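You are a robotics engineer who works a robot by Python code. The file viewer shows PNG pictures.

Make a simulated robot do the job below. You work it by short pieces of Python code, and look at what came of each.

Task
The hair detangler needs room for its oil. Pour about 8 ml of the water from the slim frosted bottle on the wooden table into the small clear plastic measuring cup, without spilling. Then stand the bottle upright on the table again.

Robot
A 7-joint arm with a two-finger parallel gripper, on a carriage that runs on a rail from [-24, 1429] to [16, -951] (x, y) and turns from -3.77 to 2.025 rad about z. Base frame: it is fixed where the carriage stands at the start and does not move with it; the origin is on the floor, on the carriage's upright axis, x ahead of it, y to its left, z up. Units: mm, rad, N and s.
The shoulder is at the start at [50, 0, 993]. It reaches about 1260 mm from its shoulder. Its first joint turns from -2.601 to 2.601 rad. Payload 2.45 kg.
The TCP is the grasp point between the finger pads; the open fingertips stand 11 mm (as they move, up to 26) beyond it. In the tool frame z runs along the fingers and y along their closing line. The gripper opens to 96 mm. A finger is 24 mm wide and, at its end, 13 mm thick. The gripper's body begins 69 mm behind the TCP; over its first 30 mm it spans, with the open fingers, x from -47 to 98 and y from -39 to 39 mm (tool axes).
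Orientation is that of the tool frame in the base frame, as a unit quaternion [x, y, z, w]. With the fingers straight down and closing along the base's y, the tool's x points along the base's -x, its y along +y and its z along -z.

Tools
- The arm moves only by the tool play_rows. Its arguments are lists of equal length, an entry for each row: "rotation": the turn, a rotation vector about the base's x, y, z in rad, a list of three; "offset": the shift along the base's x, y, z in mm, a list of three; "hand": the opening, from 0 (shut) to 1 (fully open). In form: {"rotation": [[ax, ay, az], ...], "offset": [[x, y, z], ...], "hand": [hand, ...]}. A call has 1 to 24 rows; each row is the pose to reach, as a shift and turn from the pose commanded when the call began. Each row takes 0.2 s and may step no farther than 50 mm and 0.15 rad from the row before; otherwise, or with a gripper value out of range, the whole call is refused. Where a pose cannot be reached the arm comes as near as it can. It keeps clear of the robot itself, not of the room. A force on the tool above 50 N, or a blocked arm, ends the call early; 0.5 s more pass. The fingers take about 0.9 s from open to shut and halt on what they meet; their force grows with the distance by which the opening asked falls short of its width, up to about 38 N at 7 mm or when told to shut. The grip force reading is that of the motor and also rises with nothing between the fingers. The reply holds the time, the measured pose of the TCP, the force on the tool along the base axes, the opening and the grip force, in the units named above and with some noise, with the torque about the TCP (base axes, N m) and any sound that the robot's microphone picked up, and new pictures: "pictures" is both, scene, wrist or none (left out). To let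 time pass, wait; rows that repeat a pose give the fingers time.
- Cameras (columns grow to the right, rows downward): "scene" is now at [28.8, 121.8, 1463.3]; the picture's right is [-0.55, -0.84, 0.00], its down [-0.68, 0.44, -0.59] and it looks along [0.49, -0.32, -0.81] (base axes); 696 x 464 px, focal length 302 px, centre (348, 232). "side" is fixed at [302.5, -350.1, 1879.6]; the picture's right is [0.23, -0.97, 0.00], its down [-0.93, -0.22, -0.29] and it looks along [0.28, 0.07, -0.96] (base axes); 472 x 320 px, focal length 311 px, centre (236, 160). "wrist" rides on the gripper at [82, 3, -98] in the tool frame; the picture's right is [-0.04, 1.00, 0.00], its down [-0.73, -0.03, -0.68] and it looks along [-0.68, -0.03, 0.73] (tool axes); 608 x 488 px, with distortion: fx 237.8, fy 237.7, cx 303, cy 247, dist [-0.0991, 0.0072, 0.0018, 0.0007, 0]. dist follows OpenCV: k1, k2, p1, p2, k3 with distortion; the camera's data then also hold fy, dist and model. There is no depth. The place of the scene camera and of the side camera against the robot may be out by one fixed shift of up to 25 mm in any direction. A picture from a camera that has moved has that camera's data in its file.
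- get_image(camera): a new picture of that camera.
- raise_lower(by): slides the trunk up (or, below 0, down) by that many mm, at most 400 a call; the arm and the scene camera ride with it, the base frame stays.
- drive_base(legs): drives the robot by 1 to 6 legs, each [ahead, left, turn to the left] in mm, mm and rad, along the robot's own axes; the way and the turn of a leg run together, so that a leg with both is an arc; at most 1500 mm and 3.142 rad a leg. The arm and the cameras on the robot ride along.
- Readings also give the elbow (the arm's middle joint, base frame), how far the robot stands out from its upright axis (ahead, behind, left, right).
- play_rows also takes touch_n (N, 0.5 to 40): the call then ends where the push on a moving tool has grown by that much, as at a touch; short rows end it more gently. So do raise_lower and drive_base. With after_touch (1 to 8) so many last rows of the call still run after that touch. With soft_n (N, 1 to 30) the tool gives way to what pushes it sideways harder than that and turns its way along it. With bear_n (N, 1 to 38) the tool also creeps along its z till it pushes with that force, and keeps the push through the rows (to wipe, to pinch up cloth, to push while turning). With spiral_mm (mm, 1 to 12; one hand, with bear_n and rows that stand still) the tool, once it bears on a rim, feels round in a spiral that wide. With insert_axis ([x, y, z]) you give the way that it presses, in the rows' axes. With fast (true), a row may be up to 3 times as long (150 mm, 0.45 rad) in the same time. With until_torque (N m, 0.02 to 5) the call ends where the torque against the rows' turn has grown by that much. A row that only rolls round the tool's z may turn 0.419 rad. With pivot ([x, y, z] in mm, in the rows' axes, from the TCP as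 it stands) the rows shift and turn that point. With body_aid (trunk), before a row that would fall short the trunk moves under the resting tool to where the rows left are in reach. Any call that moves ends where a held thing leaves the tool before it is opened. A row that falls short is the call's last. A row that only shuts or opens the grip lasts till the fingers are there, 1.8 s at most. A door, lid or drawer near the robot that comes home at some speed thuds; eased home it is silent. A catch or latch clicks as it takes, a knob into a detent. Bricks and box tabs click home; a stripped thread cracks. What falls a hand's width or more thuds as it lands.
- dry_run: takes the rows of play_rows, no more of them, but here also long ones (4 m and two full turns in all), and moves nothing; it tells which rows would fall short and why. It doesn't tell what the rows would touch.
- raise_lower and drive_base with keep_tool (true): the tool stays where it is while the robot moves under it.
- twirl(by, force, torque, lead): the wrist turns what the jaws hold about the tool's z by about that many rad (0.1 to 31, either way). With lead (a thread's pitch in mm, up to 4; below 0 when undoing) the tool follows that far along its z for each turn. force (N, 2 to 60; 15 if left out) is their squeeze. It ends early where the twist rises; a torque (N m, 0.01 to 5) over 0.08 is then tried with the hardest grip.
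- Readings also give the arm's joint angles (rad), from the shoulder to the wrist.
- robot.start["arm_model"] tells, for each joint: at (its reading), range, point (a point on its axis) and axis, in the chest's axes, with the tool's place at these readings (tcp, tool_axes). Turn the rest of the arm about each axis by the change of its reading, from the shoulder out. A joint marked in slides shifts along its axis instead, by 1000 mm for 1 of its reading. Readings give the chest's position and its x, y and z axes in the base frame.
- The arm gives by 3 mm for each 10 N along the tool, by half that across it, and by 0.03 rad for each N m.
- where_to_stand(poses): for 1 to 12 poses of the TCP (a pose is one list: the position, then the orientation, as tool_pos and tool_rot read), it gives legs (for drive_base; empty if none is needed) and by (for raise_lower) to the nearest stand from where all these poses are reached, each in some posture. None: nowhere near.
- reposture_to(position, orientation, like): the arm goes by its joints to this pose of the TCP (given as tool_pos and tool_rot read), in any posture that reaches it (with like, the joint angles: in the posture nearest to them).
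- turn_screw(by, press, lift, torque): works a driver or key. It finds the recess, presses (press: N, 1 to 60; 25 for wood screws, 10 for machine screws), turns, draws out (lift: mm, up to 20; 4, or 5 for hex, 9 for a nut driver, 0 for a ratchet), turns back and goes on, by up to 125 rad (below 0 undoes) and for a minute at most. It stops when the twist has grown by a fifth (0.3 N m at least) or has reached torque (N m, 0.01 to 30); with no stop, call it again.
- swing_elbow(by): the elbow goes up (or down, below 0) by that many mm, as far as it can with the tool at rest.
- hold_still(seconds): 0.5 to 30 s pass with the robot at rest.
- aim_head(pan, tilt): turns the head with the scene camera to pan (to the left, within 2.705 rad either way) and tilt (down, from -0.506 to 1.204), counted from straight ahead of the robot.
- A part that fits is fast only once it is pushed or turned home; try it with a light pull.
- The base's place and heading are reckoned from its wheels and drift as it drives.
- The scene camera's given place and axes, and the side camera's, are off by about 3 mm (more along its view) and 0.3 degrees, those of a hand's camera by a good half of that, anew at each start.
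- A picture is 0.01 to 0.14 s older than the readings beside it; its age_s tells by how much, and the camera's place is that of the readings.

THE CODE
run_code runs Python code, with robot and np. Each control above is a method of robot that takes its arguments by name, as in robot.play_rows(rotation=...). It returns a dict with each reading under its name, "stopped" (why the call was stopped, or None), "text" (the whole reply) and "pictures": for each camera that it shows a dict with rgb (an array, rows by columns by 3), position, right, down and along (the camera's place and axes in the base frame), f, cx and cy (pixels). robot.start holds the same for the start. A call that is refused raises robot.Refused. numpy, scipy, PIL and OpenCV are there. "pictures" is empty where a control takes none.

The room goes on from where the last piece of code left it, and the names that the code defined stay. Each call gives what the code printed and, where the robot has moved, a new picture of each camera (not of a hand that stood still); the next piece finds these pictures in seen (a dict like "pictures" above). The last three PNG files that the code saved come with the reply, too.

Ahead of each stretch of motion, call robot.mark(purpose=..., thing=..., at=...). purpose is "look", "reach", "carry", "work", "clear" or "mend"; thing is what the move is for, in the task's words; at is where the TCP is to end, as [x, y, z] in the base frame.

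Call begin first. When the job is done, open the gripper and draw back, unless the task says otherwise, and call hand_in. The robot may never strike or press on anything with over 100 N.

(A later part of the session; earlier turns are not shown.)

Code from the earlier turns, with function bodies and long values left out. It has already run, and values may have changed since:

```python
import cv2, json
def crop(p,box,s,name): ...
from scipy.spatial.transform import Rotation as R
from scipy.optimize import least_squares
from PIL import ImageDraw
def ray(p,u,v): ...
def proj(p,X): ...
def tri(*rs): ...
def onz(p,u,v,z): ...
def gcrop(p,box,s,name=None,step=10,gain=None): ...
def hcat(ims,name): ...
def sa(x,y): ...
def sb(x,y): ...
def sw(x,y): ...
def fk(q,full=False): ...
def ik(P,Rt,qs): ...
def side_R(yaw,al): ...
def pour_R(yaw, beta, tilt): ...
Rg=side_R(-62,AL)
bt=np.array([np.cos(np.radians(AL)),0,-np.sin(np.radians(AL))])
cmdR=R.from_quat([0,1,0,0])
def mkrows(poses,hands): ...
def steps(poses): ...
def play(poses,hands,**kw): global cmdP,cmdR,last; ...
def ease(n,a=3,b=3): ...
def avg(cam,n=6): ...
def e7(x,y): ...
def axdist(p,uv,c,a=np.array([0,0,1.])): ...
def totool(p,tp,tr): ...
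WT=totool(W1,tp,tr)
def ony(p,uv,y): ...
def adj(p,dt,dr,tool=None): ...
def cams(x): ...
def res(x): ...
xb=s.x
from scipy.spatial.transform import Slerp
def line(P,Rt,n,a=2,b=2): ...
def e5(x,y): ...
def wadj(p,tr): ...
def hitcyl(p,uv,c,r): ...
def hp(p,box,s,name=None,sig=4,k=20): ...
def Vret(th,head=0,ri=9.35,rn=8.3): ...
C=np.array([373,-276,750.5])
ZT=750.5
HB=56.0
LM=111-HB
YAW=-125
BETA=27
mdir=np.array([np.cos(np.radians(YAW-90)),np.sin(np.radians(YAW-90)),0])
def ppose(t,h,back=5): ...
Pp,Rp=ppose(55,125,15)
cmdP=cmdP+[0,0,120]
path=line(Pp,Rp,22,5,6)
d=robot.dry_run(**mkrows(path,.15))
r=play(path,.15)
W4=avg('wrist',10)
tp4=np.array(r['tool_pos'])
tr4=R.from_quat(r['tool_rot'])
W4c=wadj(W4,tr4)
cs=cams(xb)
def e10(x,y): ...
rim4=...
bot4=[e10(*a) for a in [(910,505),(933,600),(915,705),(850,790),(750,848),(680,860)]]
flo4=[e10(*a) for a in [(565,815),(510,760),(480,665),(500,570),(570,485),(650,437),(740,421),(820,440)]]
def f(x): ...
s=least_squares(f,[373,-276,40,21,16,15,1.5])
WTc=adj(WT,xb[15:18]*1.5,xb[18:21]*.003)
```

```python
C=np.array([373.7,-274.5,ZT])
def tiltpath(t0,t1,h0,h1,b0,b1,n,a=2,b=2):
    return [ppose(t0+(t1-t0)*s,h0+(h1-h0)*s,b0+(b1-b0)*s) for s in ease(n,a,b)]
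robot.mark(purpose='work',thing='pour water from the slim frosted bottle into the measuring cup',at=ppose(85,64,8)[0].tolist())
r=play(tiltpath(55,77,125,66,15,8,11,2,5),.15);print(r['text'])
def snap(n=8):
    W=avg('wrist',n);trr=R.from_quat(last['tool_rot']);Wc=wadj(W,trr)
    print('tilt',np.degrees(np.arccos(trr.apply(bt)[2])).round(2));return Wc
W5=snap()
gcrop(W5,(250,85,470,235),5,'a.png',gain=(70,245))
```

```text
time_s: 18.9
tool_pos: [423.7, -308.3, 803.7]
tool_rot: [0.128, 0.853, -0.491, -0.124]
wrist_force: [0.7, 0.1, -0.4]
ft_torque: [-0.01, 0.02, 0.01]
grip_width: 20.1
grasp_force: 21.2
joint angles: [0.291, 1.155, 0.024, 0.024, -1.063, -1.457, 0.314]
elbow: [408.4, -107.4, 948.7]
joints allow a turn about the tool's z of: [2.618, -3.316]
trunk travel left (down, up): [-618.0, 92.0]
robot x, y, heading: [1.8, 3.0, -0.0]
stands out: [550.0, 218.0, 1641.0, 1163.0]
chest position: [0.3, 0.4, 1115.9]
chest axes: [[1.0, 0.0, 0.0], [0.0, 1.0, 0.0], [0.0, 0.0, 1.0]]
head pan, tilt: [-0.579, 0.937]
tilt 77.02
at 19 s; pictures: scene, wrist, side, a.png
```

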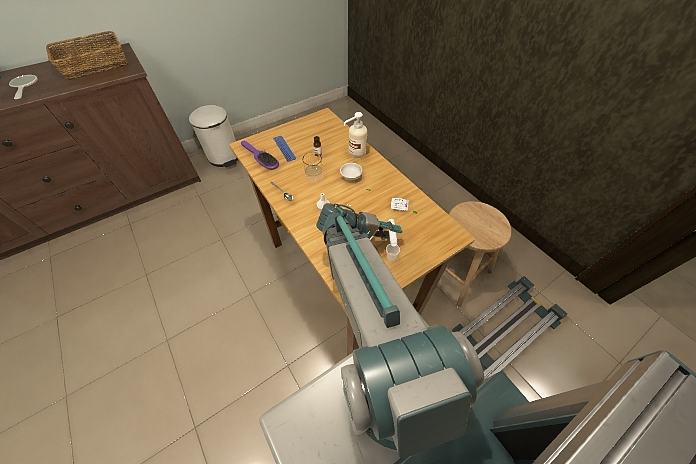

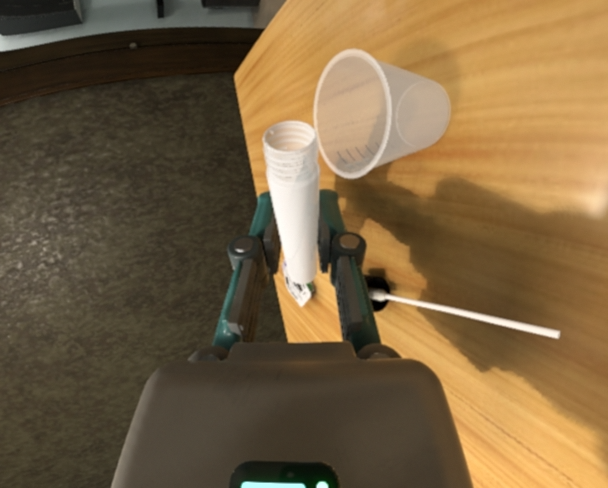

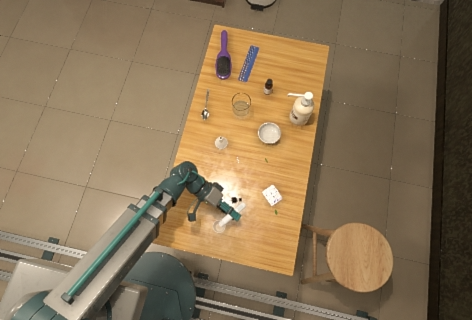

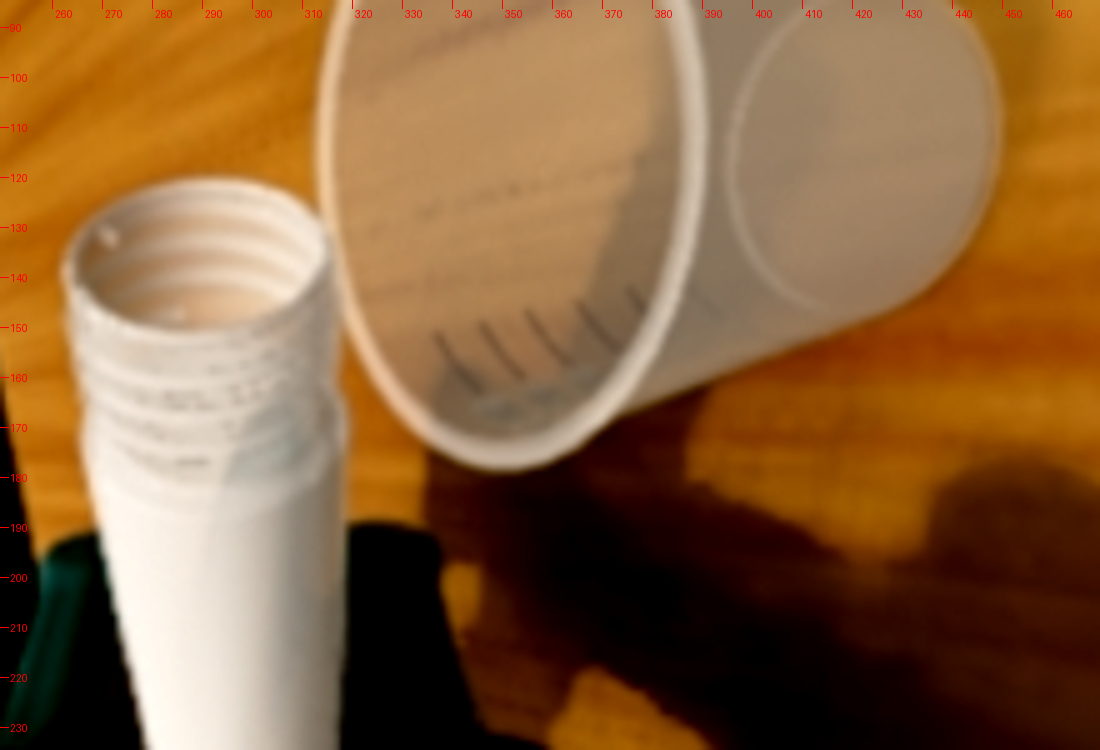

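```python
from scipy.ndimage import map_coordinates
from scipy.optimize import minimize
ang=np.linspace(0,2*np.pi,120,endpoint=False)
def circ(c,z,r,a=ang):return np.c_[c[0]+r*np.cos(a),c[1]+r*np.sin(a),np.full(len(a),z)]
def samp(g,uv):return map_coordinates(g,[uv[:,1],uv[:,0]],order=1,mode='nearest')
def fitrim(W,x0=None,rr=None,z=None):
    x=np.array(x0 if x0 is not None else [374,-274,ZT+43 if z is None else 21])
    for sg in (3,1.5,.7):
        g=W['f32'][...,2];g=cv2.GaussianBlur(g,(0,0),sg)-cv2.GaussianBlur(g,(0,0),sg*2.5)
        fn=(lambda x:-samp(g,proj(W,circ(x,x[2],rr))).mean()) if z is None else (lambda x:-samp(g,proj(W,circ(x,z,x[2]))).mean())
        x=minimize(fn,x,method='Nelder-Mead',options=dict(initial_simplex=np.r_[[x],x+np.eye(3)*.7],xatol=.01)).x
    return x
x4=fitrim(W4c,z=ZT+43);print(x4);RR=x4[2]
x5=fitrim(W5,rr=RR);print(x5)
def rcup(h):return 14.1+(h-1.5)*(20.1-14.1)/41.5
def vcup(h):
    a,b=rcup(1.5),rcup(h);return np.pi*(h-1.5)*(a*a+a*b+b*b)/3000
from scipy.optimize import brentq
def wall_h(W,uv,x,far=True):
    hs=np.arange(-5,50,.05);o,d=ray(W,*uv);P=o+np.outer((x[2]-43+hs-o[2])/d[2],d)
    ins=np.linalg.norm(P[:,:2]-x[:2],axis=1)<rcup(hs);return hs[ins].min() if far else hs[ins].max()
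for xy in [(455,362),(500,352),(545,338),(595,326),(637,302),(703,300)]:
    h=wall_h(W5,(250+xy[0]/5-.5,85+xy[1]/5-.5),x5);print(round(h,1),round(vcup(h),1))
def over(W,x,hs,box=(300,40,470,190),s=6,gain=(90,220),name='a.png'):
    im=gcrop(W,box,s,gain=gain);d=ImageDraw.Draw(im)
    for h,rr,col in [(43,RR,'red'),(1.5,14.1,'red')]+[(h,rcup(h),'blue') for h in hs]:
        for u,v in proj(W,circ(x,x[2]-43+h,rr))[::3]:
            X,Y=(u-box[0]+.5)*s,(v-box[1]+.5)*s;d.ellipse([X-1,Y-1,X+1,Y+1],fill=col)
    im.save(name)
over(W5,x5,[12.9])
cam=W5['position'];o,d=ray(W5,289,137);mouth=o+d*np.linalg.norm(bt*LM-np.array([79,5,-98.6]))
print('mouth rel rim centre',mouth-x5,(mouth-x5)@mdir,np.cross(mdir,mouth-x5)[2])
```

```text
[ 374.027 -273.902   20.964]
[ 374.341 -275.365  794.054]
36.6 30.8
32.1 25.7
27.1 20.6
21.7 15.5
15.9 10.4
9.2 5.2
mouth rel rim centre [ 4.114 -2.849 21.934] -5.003685778966126 -0.026035928390369723
at 19 s; pictures: a.png
```

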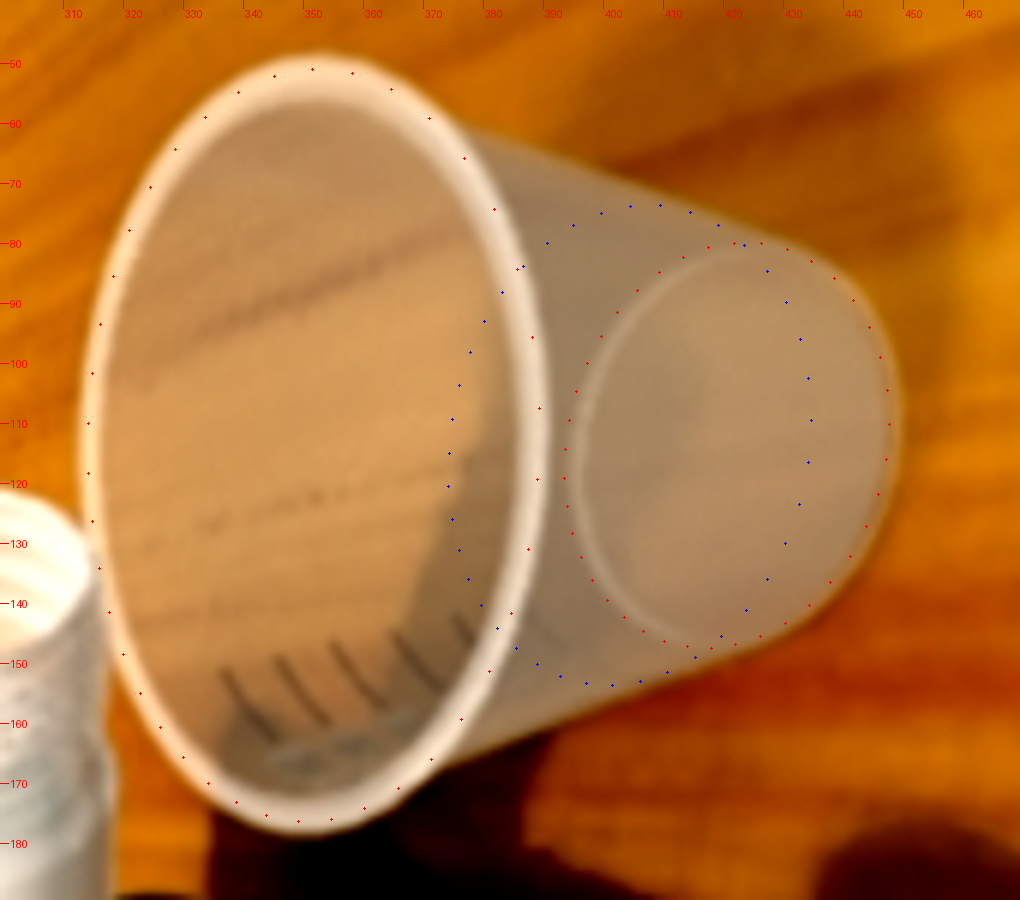

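```python
pp=tiltpath(77,83,66,64,8,9,12,1,4)
r=play(pp+[pp[-1]]*3,.15);print(r['text'])
W6=snap();x6=fitrim(W6,rr=RR);print(x6)
over(W6,x6,[9.2,13.3],box=(255,35,465,195),s=5,gain=(90,240))
```

```text
time_s: 23.0
tool_pos: [425.8, -310.1, 806.9]
tool_rot: [0.152, 0.844, -0.508, -0.085]
wrist_force: [-0.5, -0.1, -0.4]
mean force: [0.22, 0.17, -0.27]
ft_torque: [-0.04, 0.0, -0.02]
grip_width: 20.1
grasp_force: 21.5
joint angles: [0.286, 1.148, 0.021, 0.021, -1.1, -1.424, 0.414]
elbow: [403.2, -106.0, 949.5]
joints allow a turn about the tool's z of: [2.443, -3.316]
trunk travel left (down, up): [-618.0, 92.0]
robot x, y, heading: [1.8, 3.0, -0.0]
stands out: [544.0, 219.0, 1641.0, 1163.0]
chest position: [0.3, 0.4, 1115.9]
chest axes: [[1.0, 0.0, 0.0], [0.0, 1.0, 0.0], [0.0, 0.0, 1.0]]
head pan, tilt: [-0.579, 0.937]
tilt 82.71
[ 375.214 -275.671  795.38 ]
at 24 s; pictures: scene, wrist, side, a.png
```

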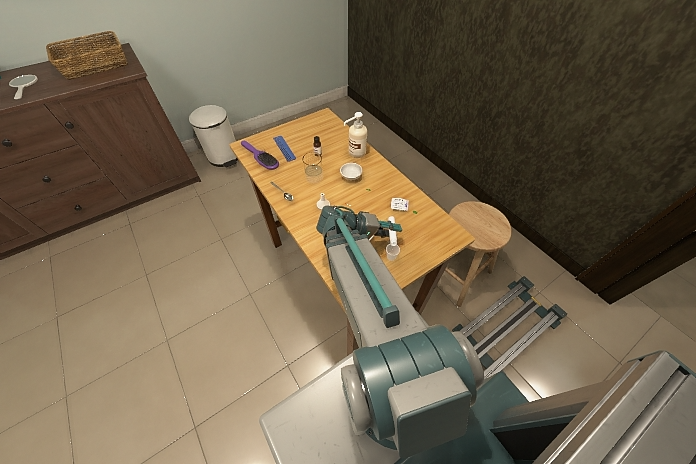

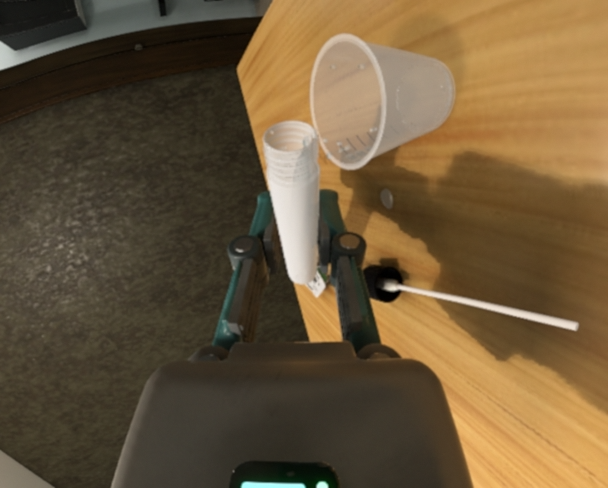

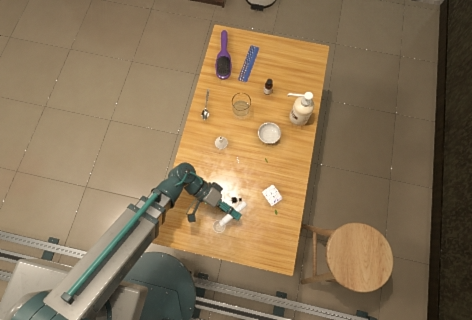

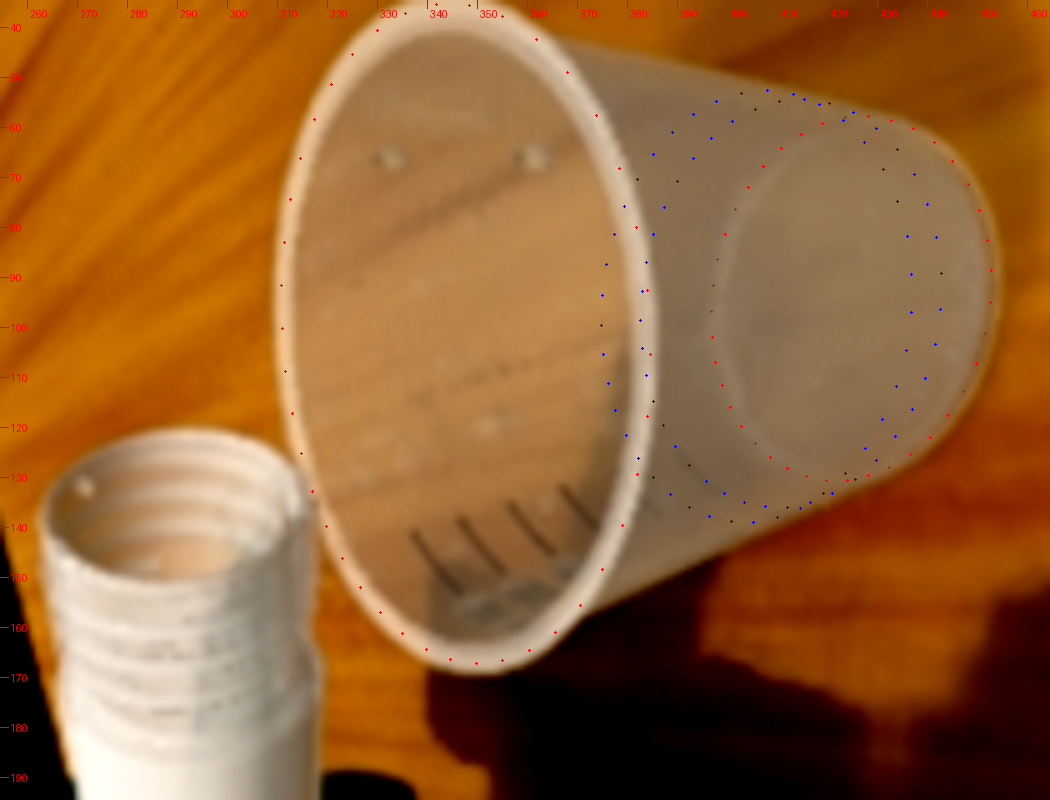

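```python
Wn=wadj(seen['wrist'],R.from_quat(last['tool_rot']))
hcat([gcrop(W6,(365,178,410,220),12,gain=(20,170)),gcrop(Wn,(365,178,410,220),12,gain=(20,170))],'b.png')
def hp2(p,box,s,name=None,sig=4,k=14,ch=None):
    g=p['f32'].mean(2) if ch is None else p['f32'][...,ch];h=cv2.GaussianBlur(g,(0,0),.6)-cv2.medianBlur(np.clip(g,0,255).astype(np.uint8),15)
    a=np.clip(128+k*h,0,255).astype(np.uint8)
    return gcrop(dict(rgb=np.dstack([a]*3)),box,s,name)
hcat([gcrop(W6,(370,45,460,150),7,gain=(125,200)),hp2(W6,(370,45,460,150),7)],'a.png')
hcat([gcrop(W5,(255,110,345,290),6),gcrop(W6,(255,110,345,290),6)],'c.png')
pc=onz(W6,387,198,x6[2]-43);print(pc,(pc-x6)@mdir,np.cross(mdir,pc-x6)[2],np.linalg.norm(onz(W6,385,188,x6[2]-43)-onz(W6,389,208,x6[2]-43)))
```

```text
[ 424.322 -303.887  752.38 ] -56.41155910240043 -5.0542663198731255 12.064709979258678
at 24 s; pictures: b.png, a.png, c.png
```

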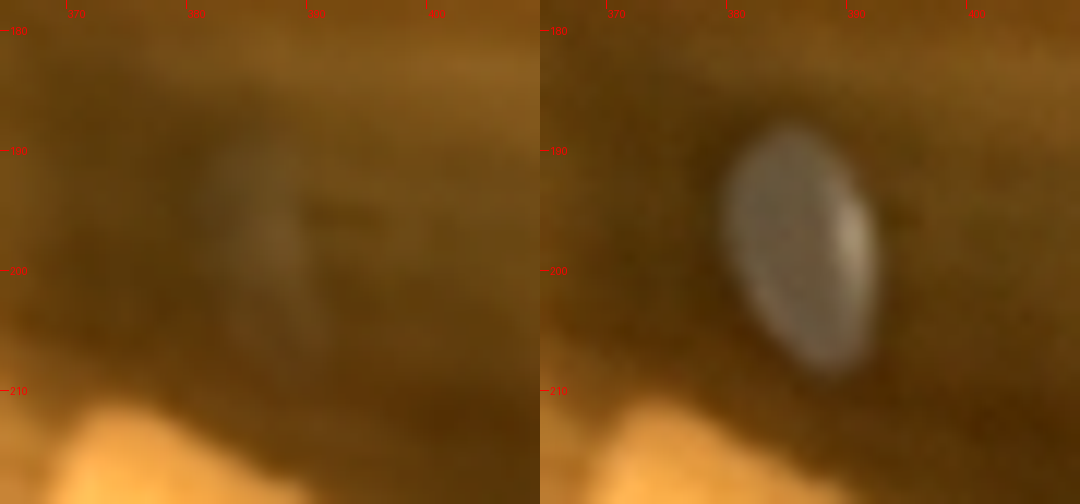

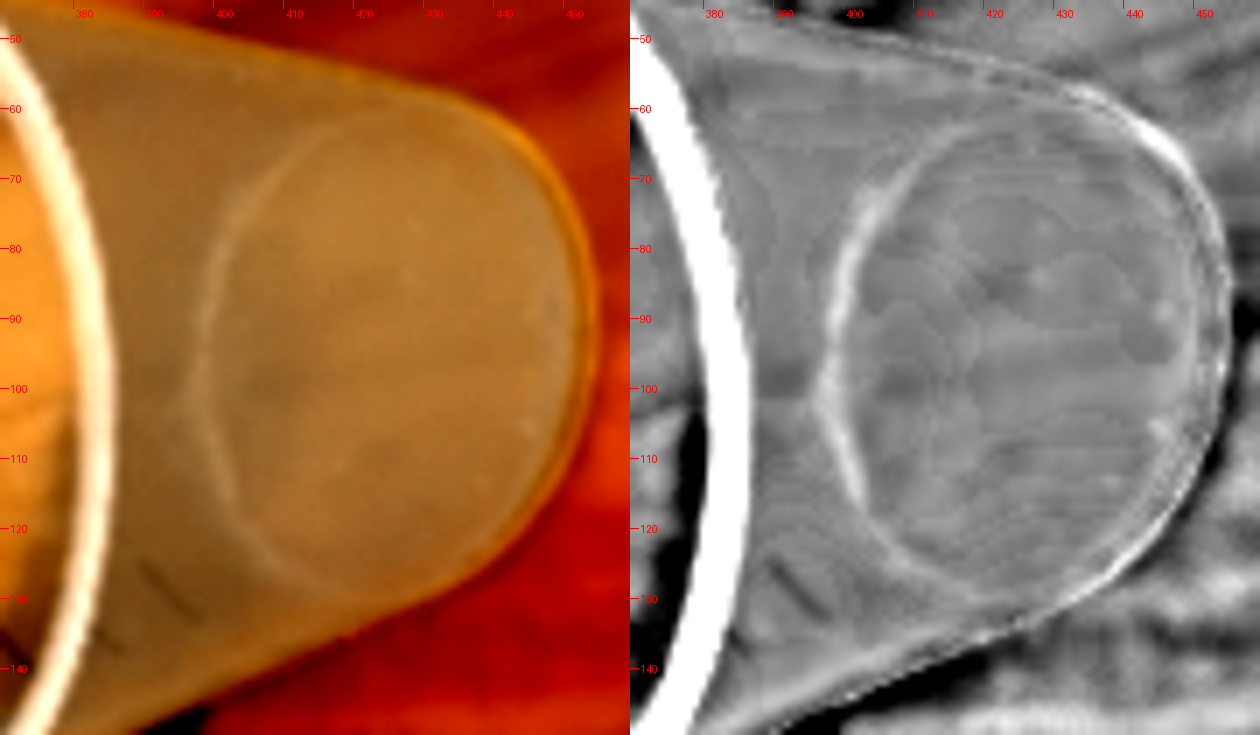

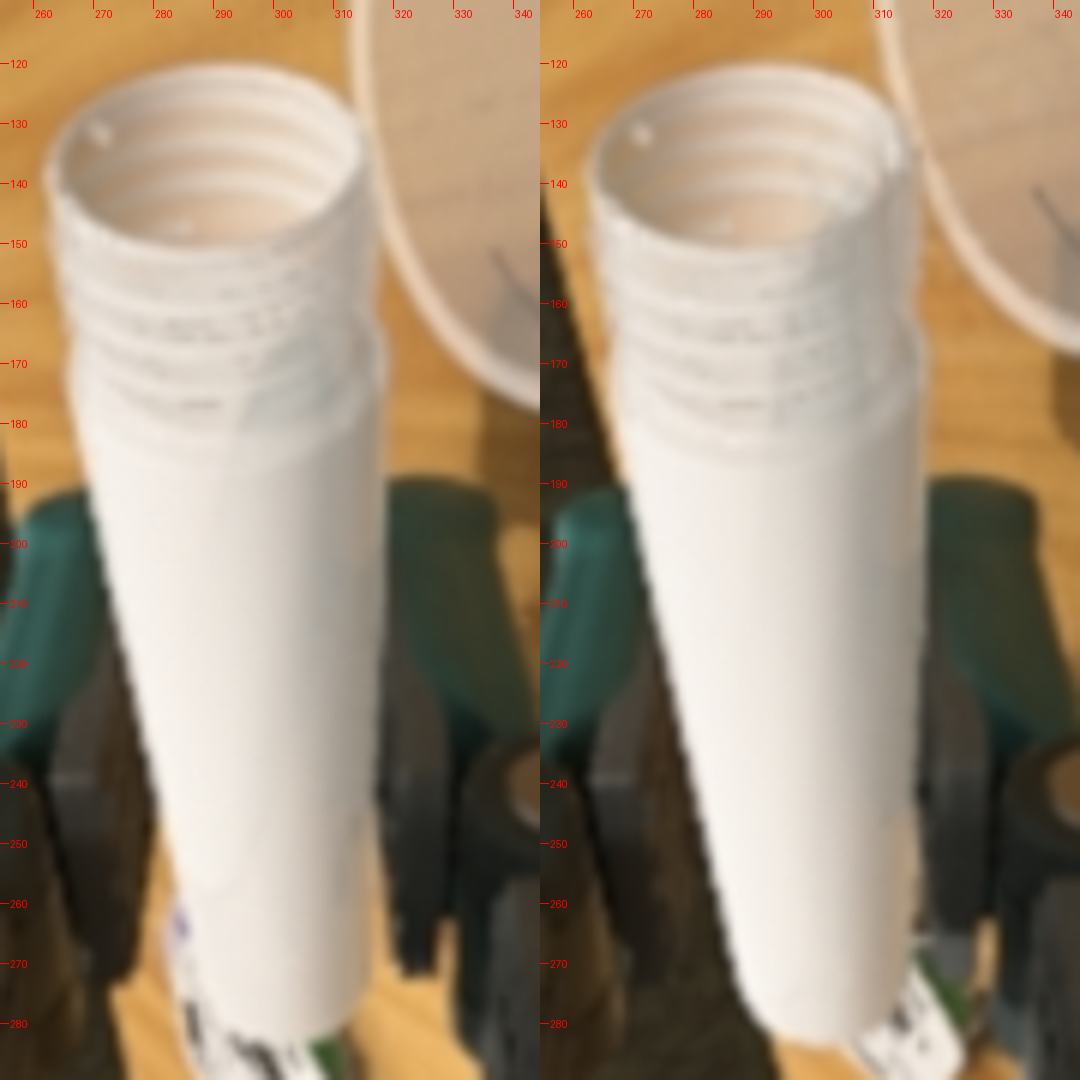

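```python
Wn['f32']=Wn['rgb'].astype(float)
gcrop(Wn,(280,25,465,225),5,'a.png',gain=(90,235))
hcat([gcrop(Wn,(370,45,460,150),7,gain=(125,200)),hp2(Wn,(370,45,460,150),7)],'b.png')
hcat([gcrop(W5,(370,65,460,170),7,gain=(125,200)),hp2(W5,(370,65,460,170),7)],'c.png')
```

```text
at 24 s; pictures: a.png, b.png, c.png
```

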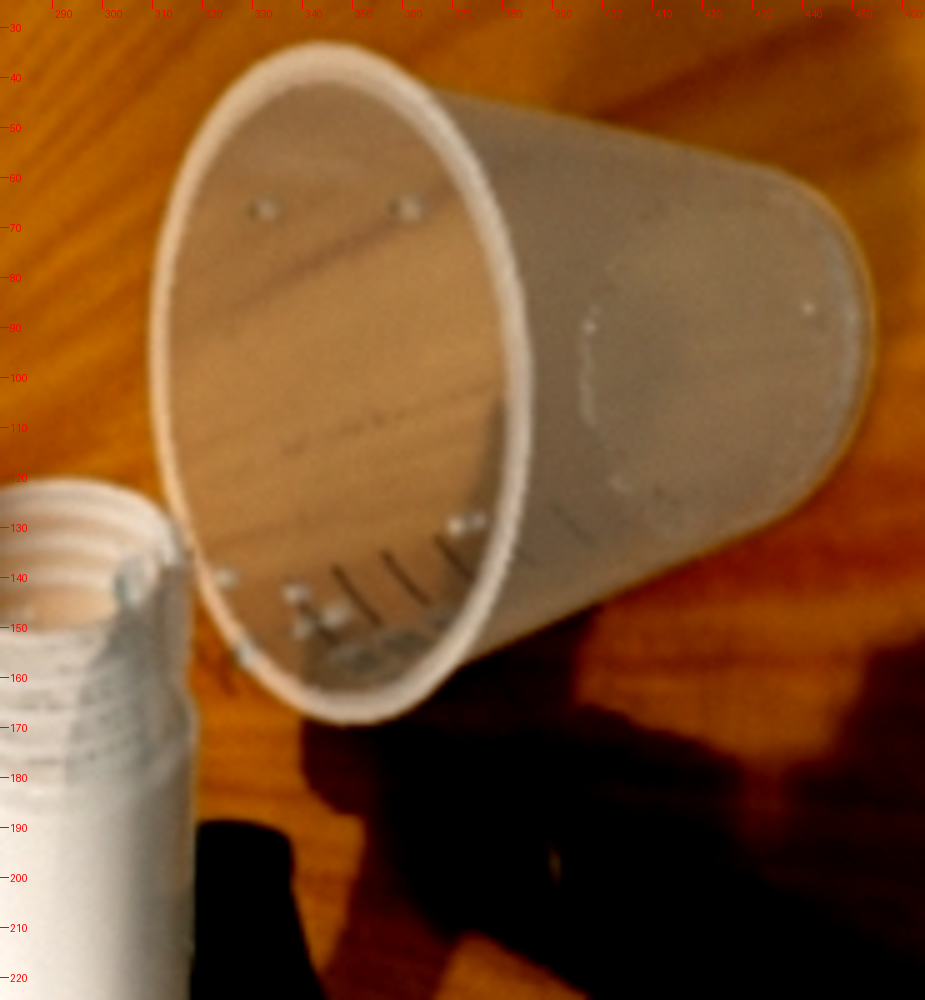

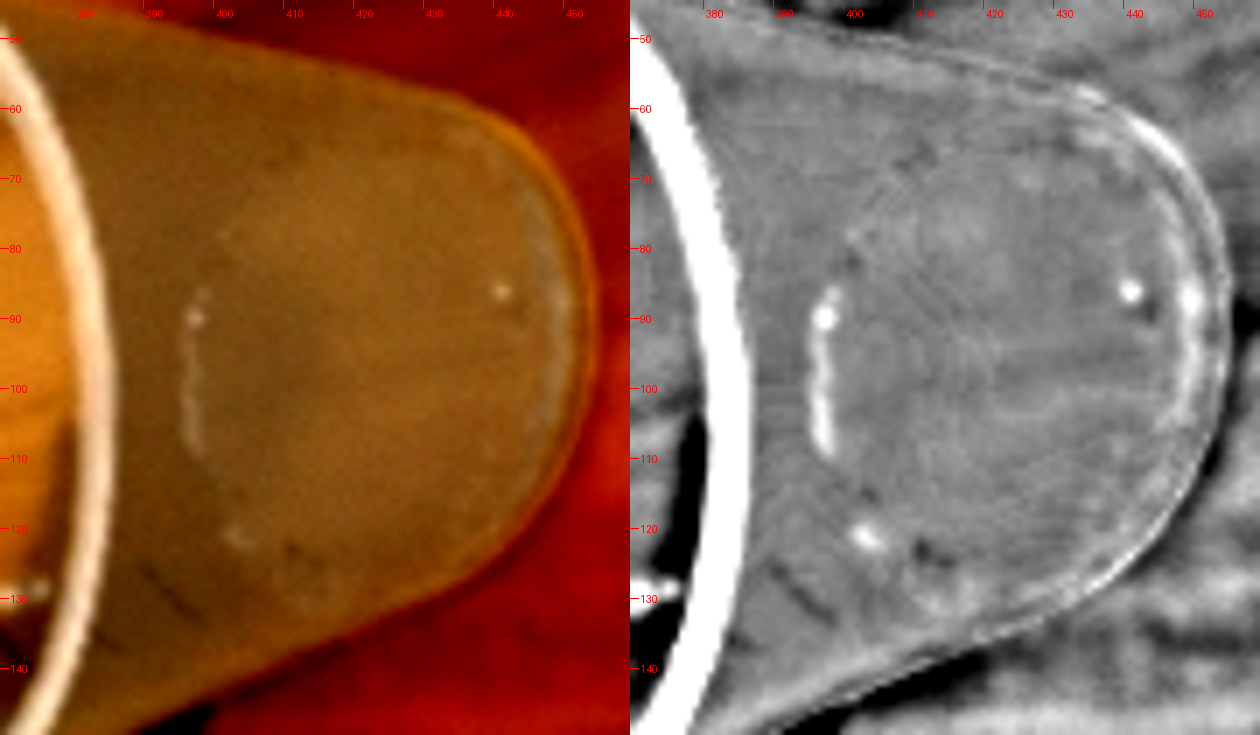

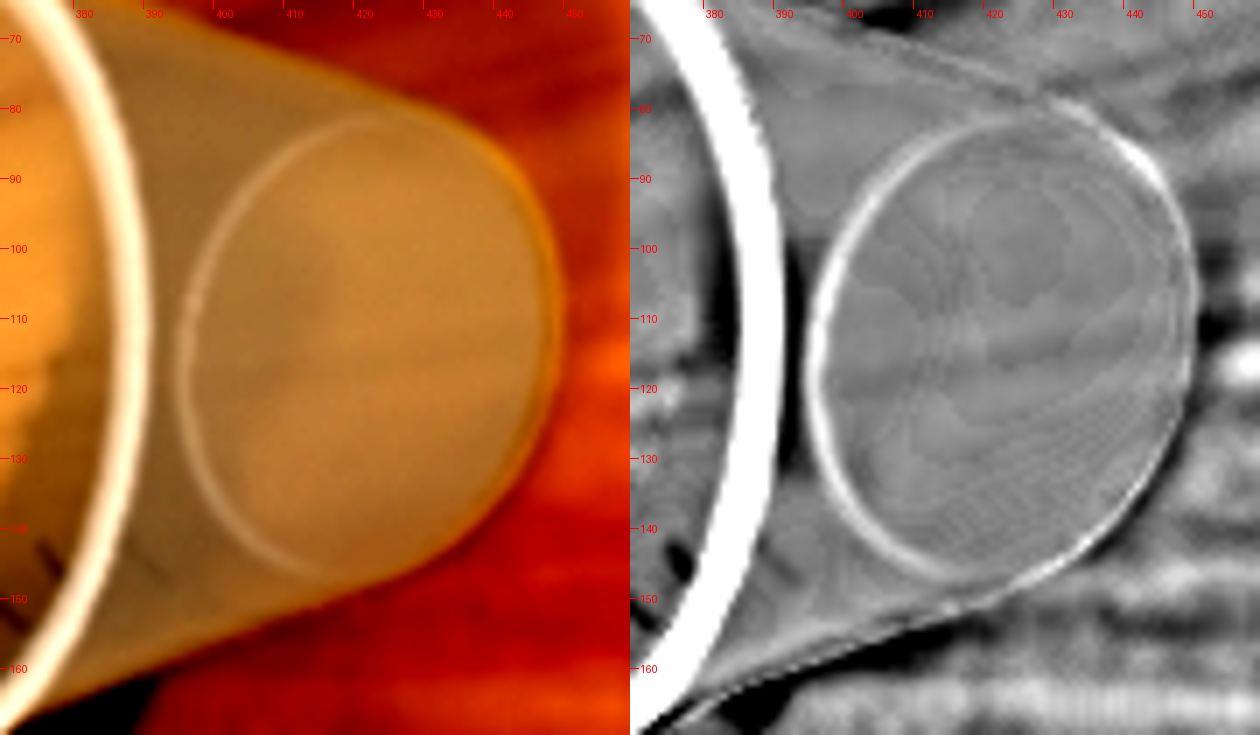

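```python
seq=[(84.1,64,6.5),(85.1,63.5,4.5),(86,63,3.5),(86.7,63,3),(87.2,63,3),(87.3,63,3),(87.4,63,3)]+[(87.4,63,2.5)]*5+[(79.2,70,2),(71,82,2),(63.5,95,3),(58,105,4),(55,111,5)]
r=play([ppose(*a) for a in seq],.15,pictures='wrist');print(r['text'])
W7a=r['pictures']['wrist']
W7=snap(10);x7=fitrim(W7,rr=RR);print(x7)
uv=proj(W7,x7-[0,0,18])[0].astype(int);box=(uv[0]-65,uv[1]-60,uv[0]+55,uv[1]+60)
over(W7,x7,[13.3],box=box,s=8,gain=(110,225))
gcrop(W7,box,8,'b.png',gain=(110,225));hp2(W7,box,8,'c.png')
```

```text
time_s: 30.1
tool_pos: [415.2, -301.8, 829.2]
tool_rot: [0.036, 0.872, -0.408, -0.269]
wrist_force: [-0.4, 0.8, -1.8]
ft_torque: [0.02, 0.02, 0.01]
grip_width: 20.1
grasp_force: 21.4
joint angles: [0.311, 1.236, 0.033, 0.033, -0.951, -1.646, -0.091]
elbow: [435.8, -125.5, 973.5]
joints allow a turn about the tool's z of: [2.967, -2.793]
trunk travel left (down, up): [-618.0, 92.0]
robot x, y, heading: [1.8, 3.0, -0.0]
stands out: [576.0, 218.0, 1641.0, 1163.0]
chest position: [0.3, 0.4, 1115.9]
chest axes: [[1.0, 0.0, 0.0], [0.0, 1.0, 0.0], [0.0, 0.0, 1.0]]
head pan, tilt: [-0.579, 0.937]
tilt 55.03
[ 373.906 -275.689  792.903]
at 30 s; pictures: scene, wrist, side, a.png, b.png, c.png
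```

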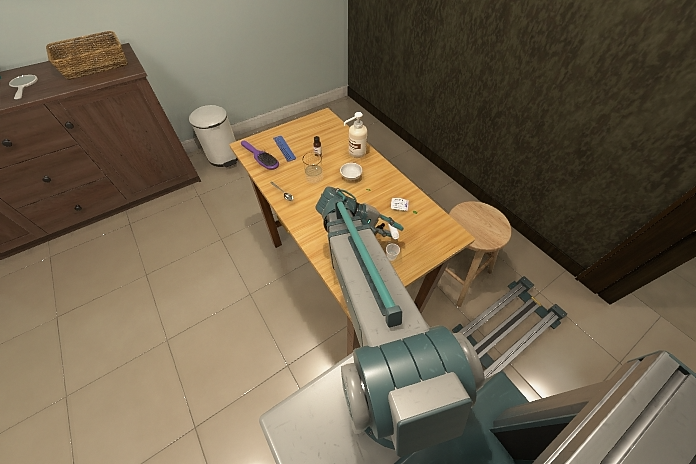

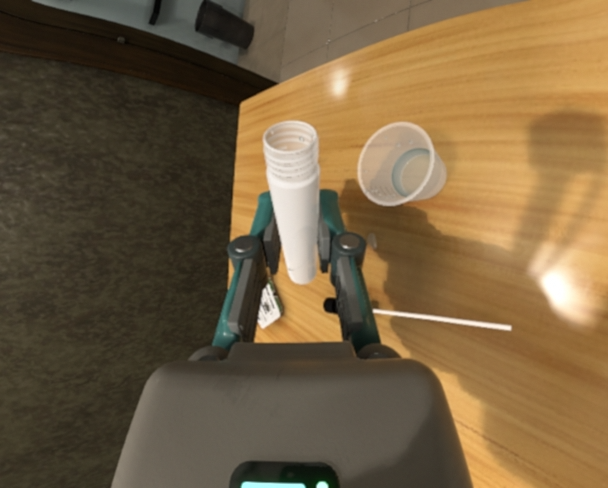

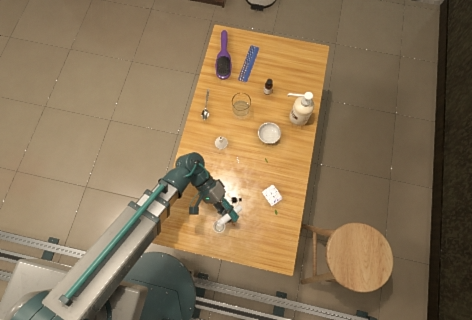

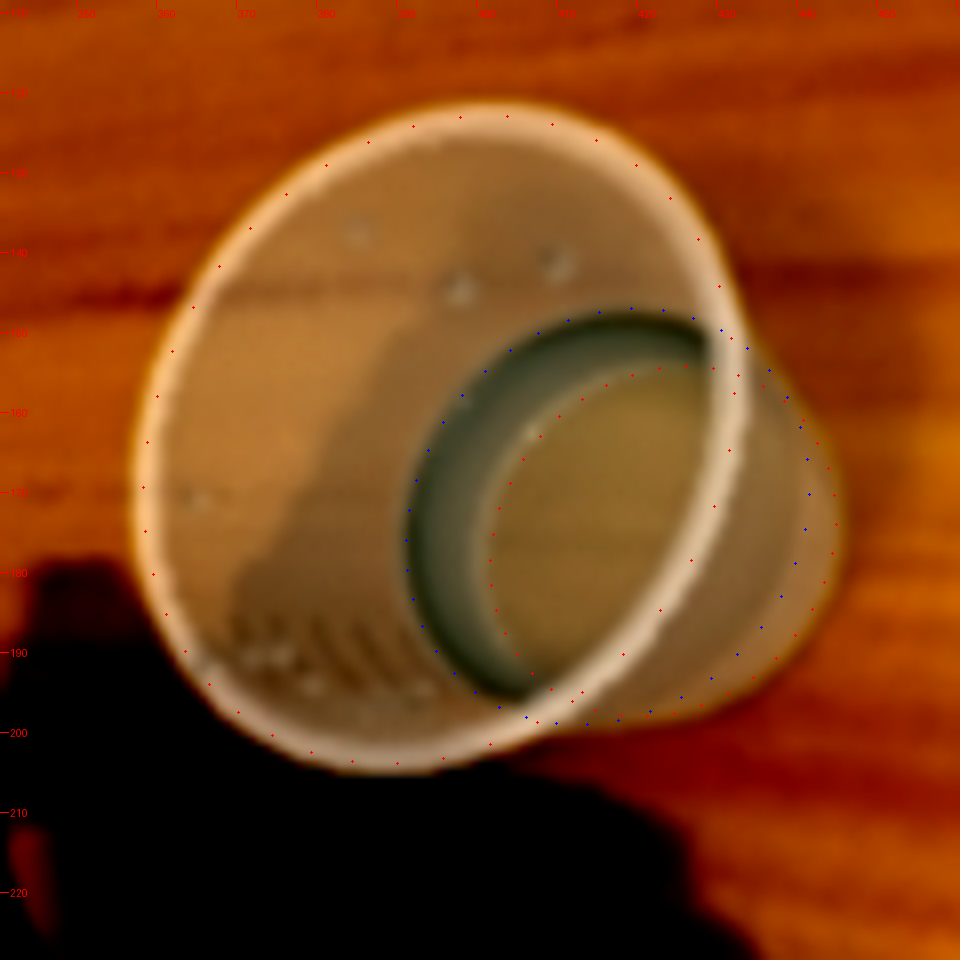

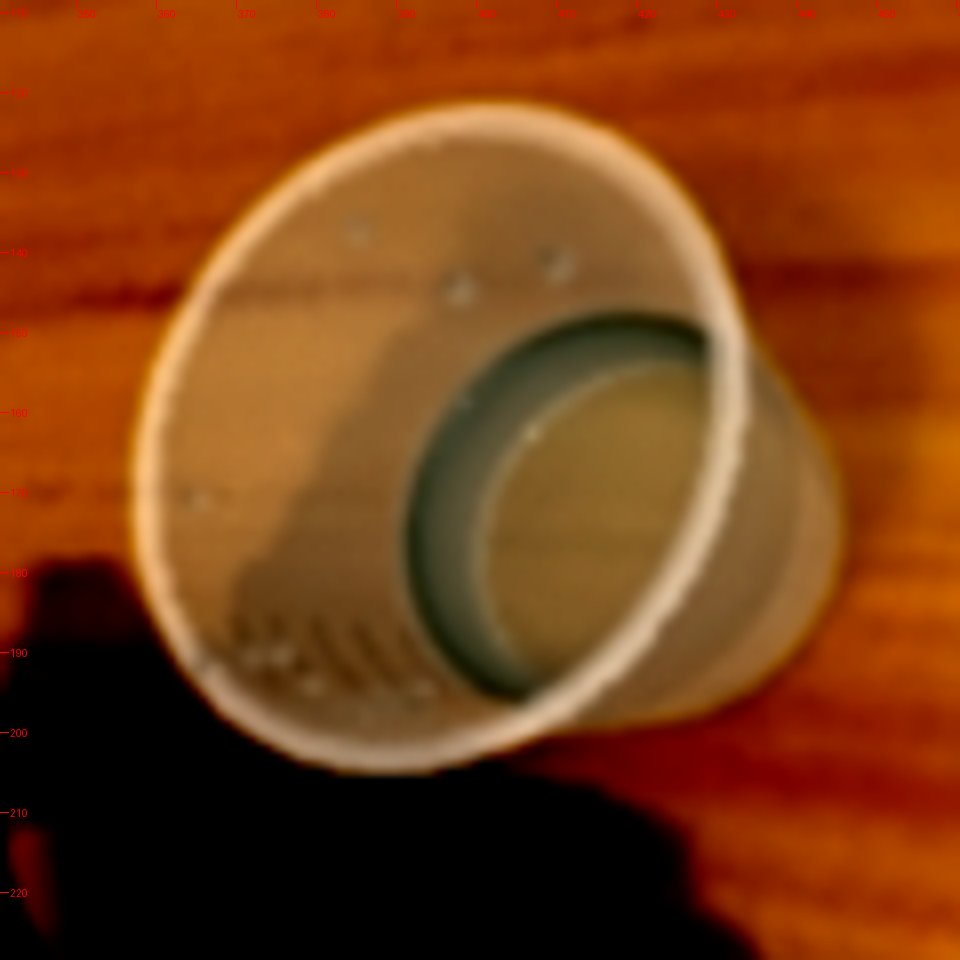

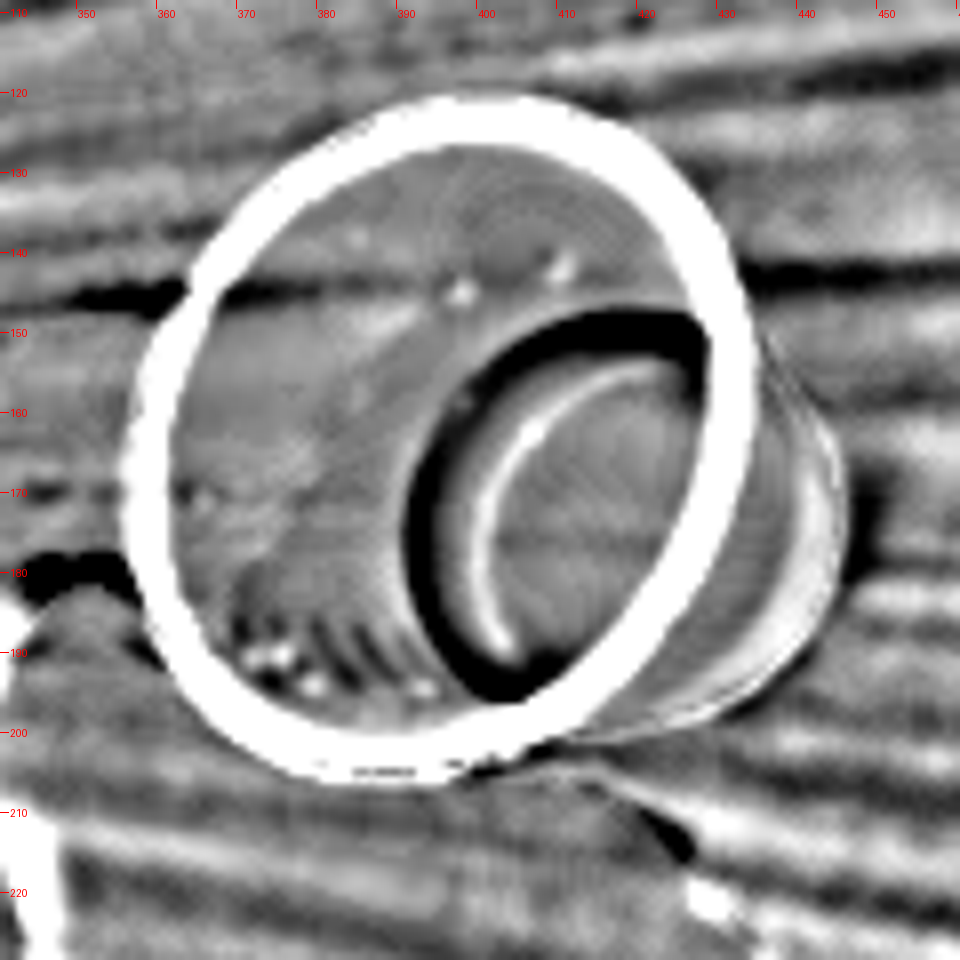

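```python
def e8(x,y):return (box[0]+x/8-.5,box[1]+y/8-.5)
far=[e8(*a) for a in [(700,320),(630,310),(560,324),(490,367),(440,425),(410,495),(404,550),(415,610),(450,668),(500,700)]]
near=[e8(*a) for a in [(790,420),(802,490),(787,560),(745,630),(680,685)]]
s=least_squares(lambda x:[np.linalg.norm(onz(W7,*uv,x7[2]-43+x[0])[:2]-x7[:2])-x[1] for uv in far+near],[13,15.7]);print('level',s.x,vcup(s.x[0])/1.035)
print('far only',[round(wall_h(W7,uv,x7),1) for uv in far])
print('marks',[round(wall_h(W7,e8(*a),x7),1) for a in [(242,632),(285,632),(328,640),(370,645),(410,648)]])
hcat([gcrop(W7,(345,195,425,275),9,gain=(20,190)),hp(W7,(262,190,330,290),7)],'a.png')
a,b=onz(W7,371,233,ZT),onz(W7,373,248,ZT);print('spot',a,b,np.linalg.norm(a-b))
```

```text
level [14.268 15.442] 8.75760977766689
far only [np.float64(13.4), np.float64(13.1), np.float64(13.3), np.float64(13.3), np.float64(13.5), np.float64(13.6), np.float64(13.6), np.float64(13.4), np.float64(13.2), np.float64(11.5)]
marks [np.float64(36.8), np.float64(31.7), np.float64(26.9), np.float64(21.9), np.float64(16.7)]
spot [ 418.129 -306.889  750.5  ] [ 429.025 -302.792  750.5  ] 11.641353140191551
at 30 s; pictures: a.png
```

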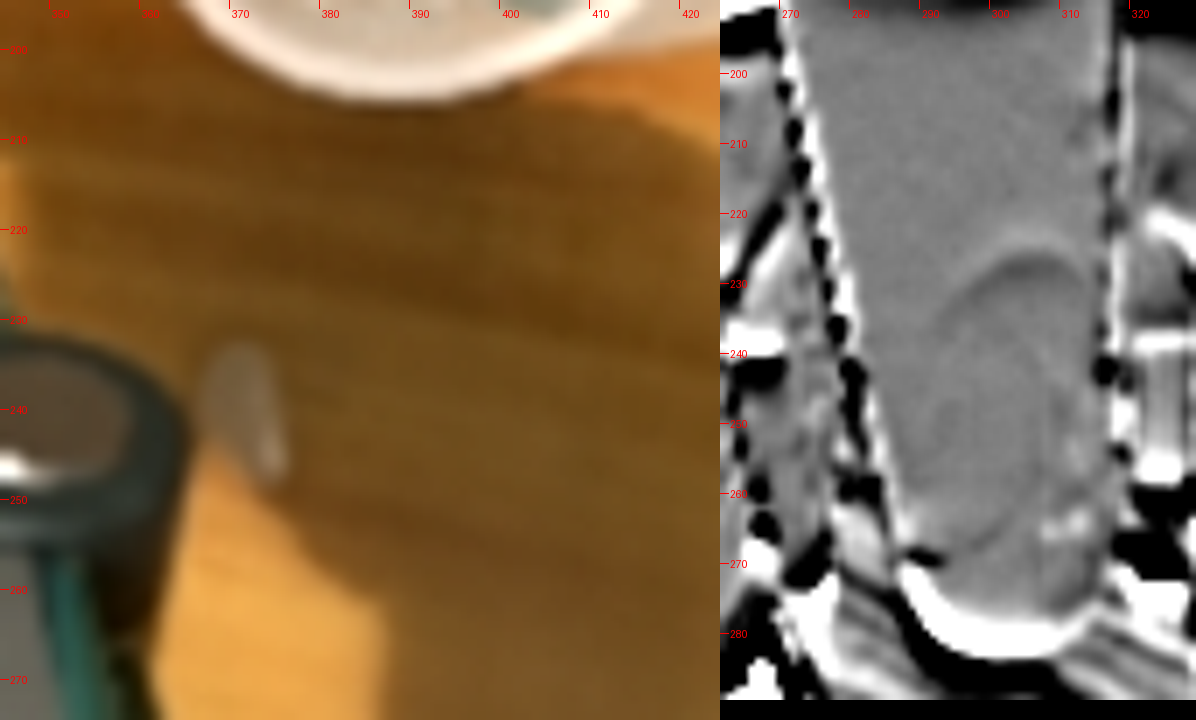

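```python
Pset=np.array([720.,-508.,806.5])
robot.mark(purpose='carry',thing='slim frosted bottle',at=Pset.tolist())
A0=cmdP.copy();A3=Pset+[0,0,6];A1=A0+[70,-45,60];A2=A3+[-15,10,85]
sl=Slerp([0,1],R.concatenate([cmdR,Rg]))
path=[((1-s)**3*A0+3*s*(1-s)**2*A1+3*s*s*(1-s)*A2+s**3*A3,sl(min(1,u))) for s,u in zip(ease(24,3,6),np.r_[ease(20,3,4),np.ones(4)])]
print(steps(path),[round((p-rr.apply(bt*HB))[2]-ZT) for p,rr in path])
d=robot.dry_run(**mkrows(path,.15));print(d['text']);assert 'every row is in reach' in d['text']
r=play(path,.15);print(r['text'])
W8=snap(10)
hcat([gcrop(W8,(245,100,345,310),5),hp(W8,(245,100,345,310),5)],'a.png')
```

```text
(np.float64(24.785610230908432), 0.10822166580321678) [49, 52, 57, 62, 67, 71, 73, 75, 76, 76, 75, 72, 69, 65, 60, 54, 47, 39, 31, 23, 17, 11, 8, 6]
every row is in reach
time_s: 35.5
tool_pos: [719.5, -507.6, 812.9]
tool_rot: [0.69, -0.413, 0.51, 0.305]
wrist_force: [0.0, -1.2, -0.8]
ft_torque: [0.0, 0.01, 0.0]
grip_width: 20.1
grasp_force: 21.0
joint angles: [0.517, 1.223, 0.12, 0.12, -1.569, -0.534, -1.389]
elbow: [543.6, -277.8, 911.8]
joints allow a turn about the tool's z of: [4.363, -1.571]
trunk travel left (down, up): [-618.0, 92.0]
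robot x, y, heading: [1.8, 3.0, -0.0]
stands out: [753.0, 218.0, 1641.0, 1163.0]
chest position: [0.3, 0.4, 1115.9]
chest axes: [[1.0, 0.0, 0.0], [0.0, 1.0, 0.0], [0.0, 0.0, 1.0]]
head pan, tilt: [-0.579, 0.937]
tilt 0.08
at 36 s; pictures: scene, wrist, side, a.png
```

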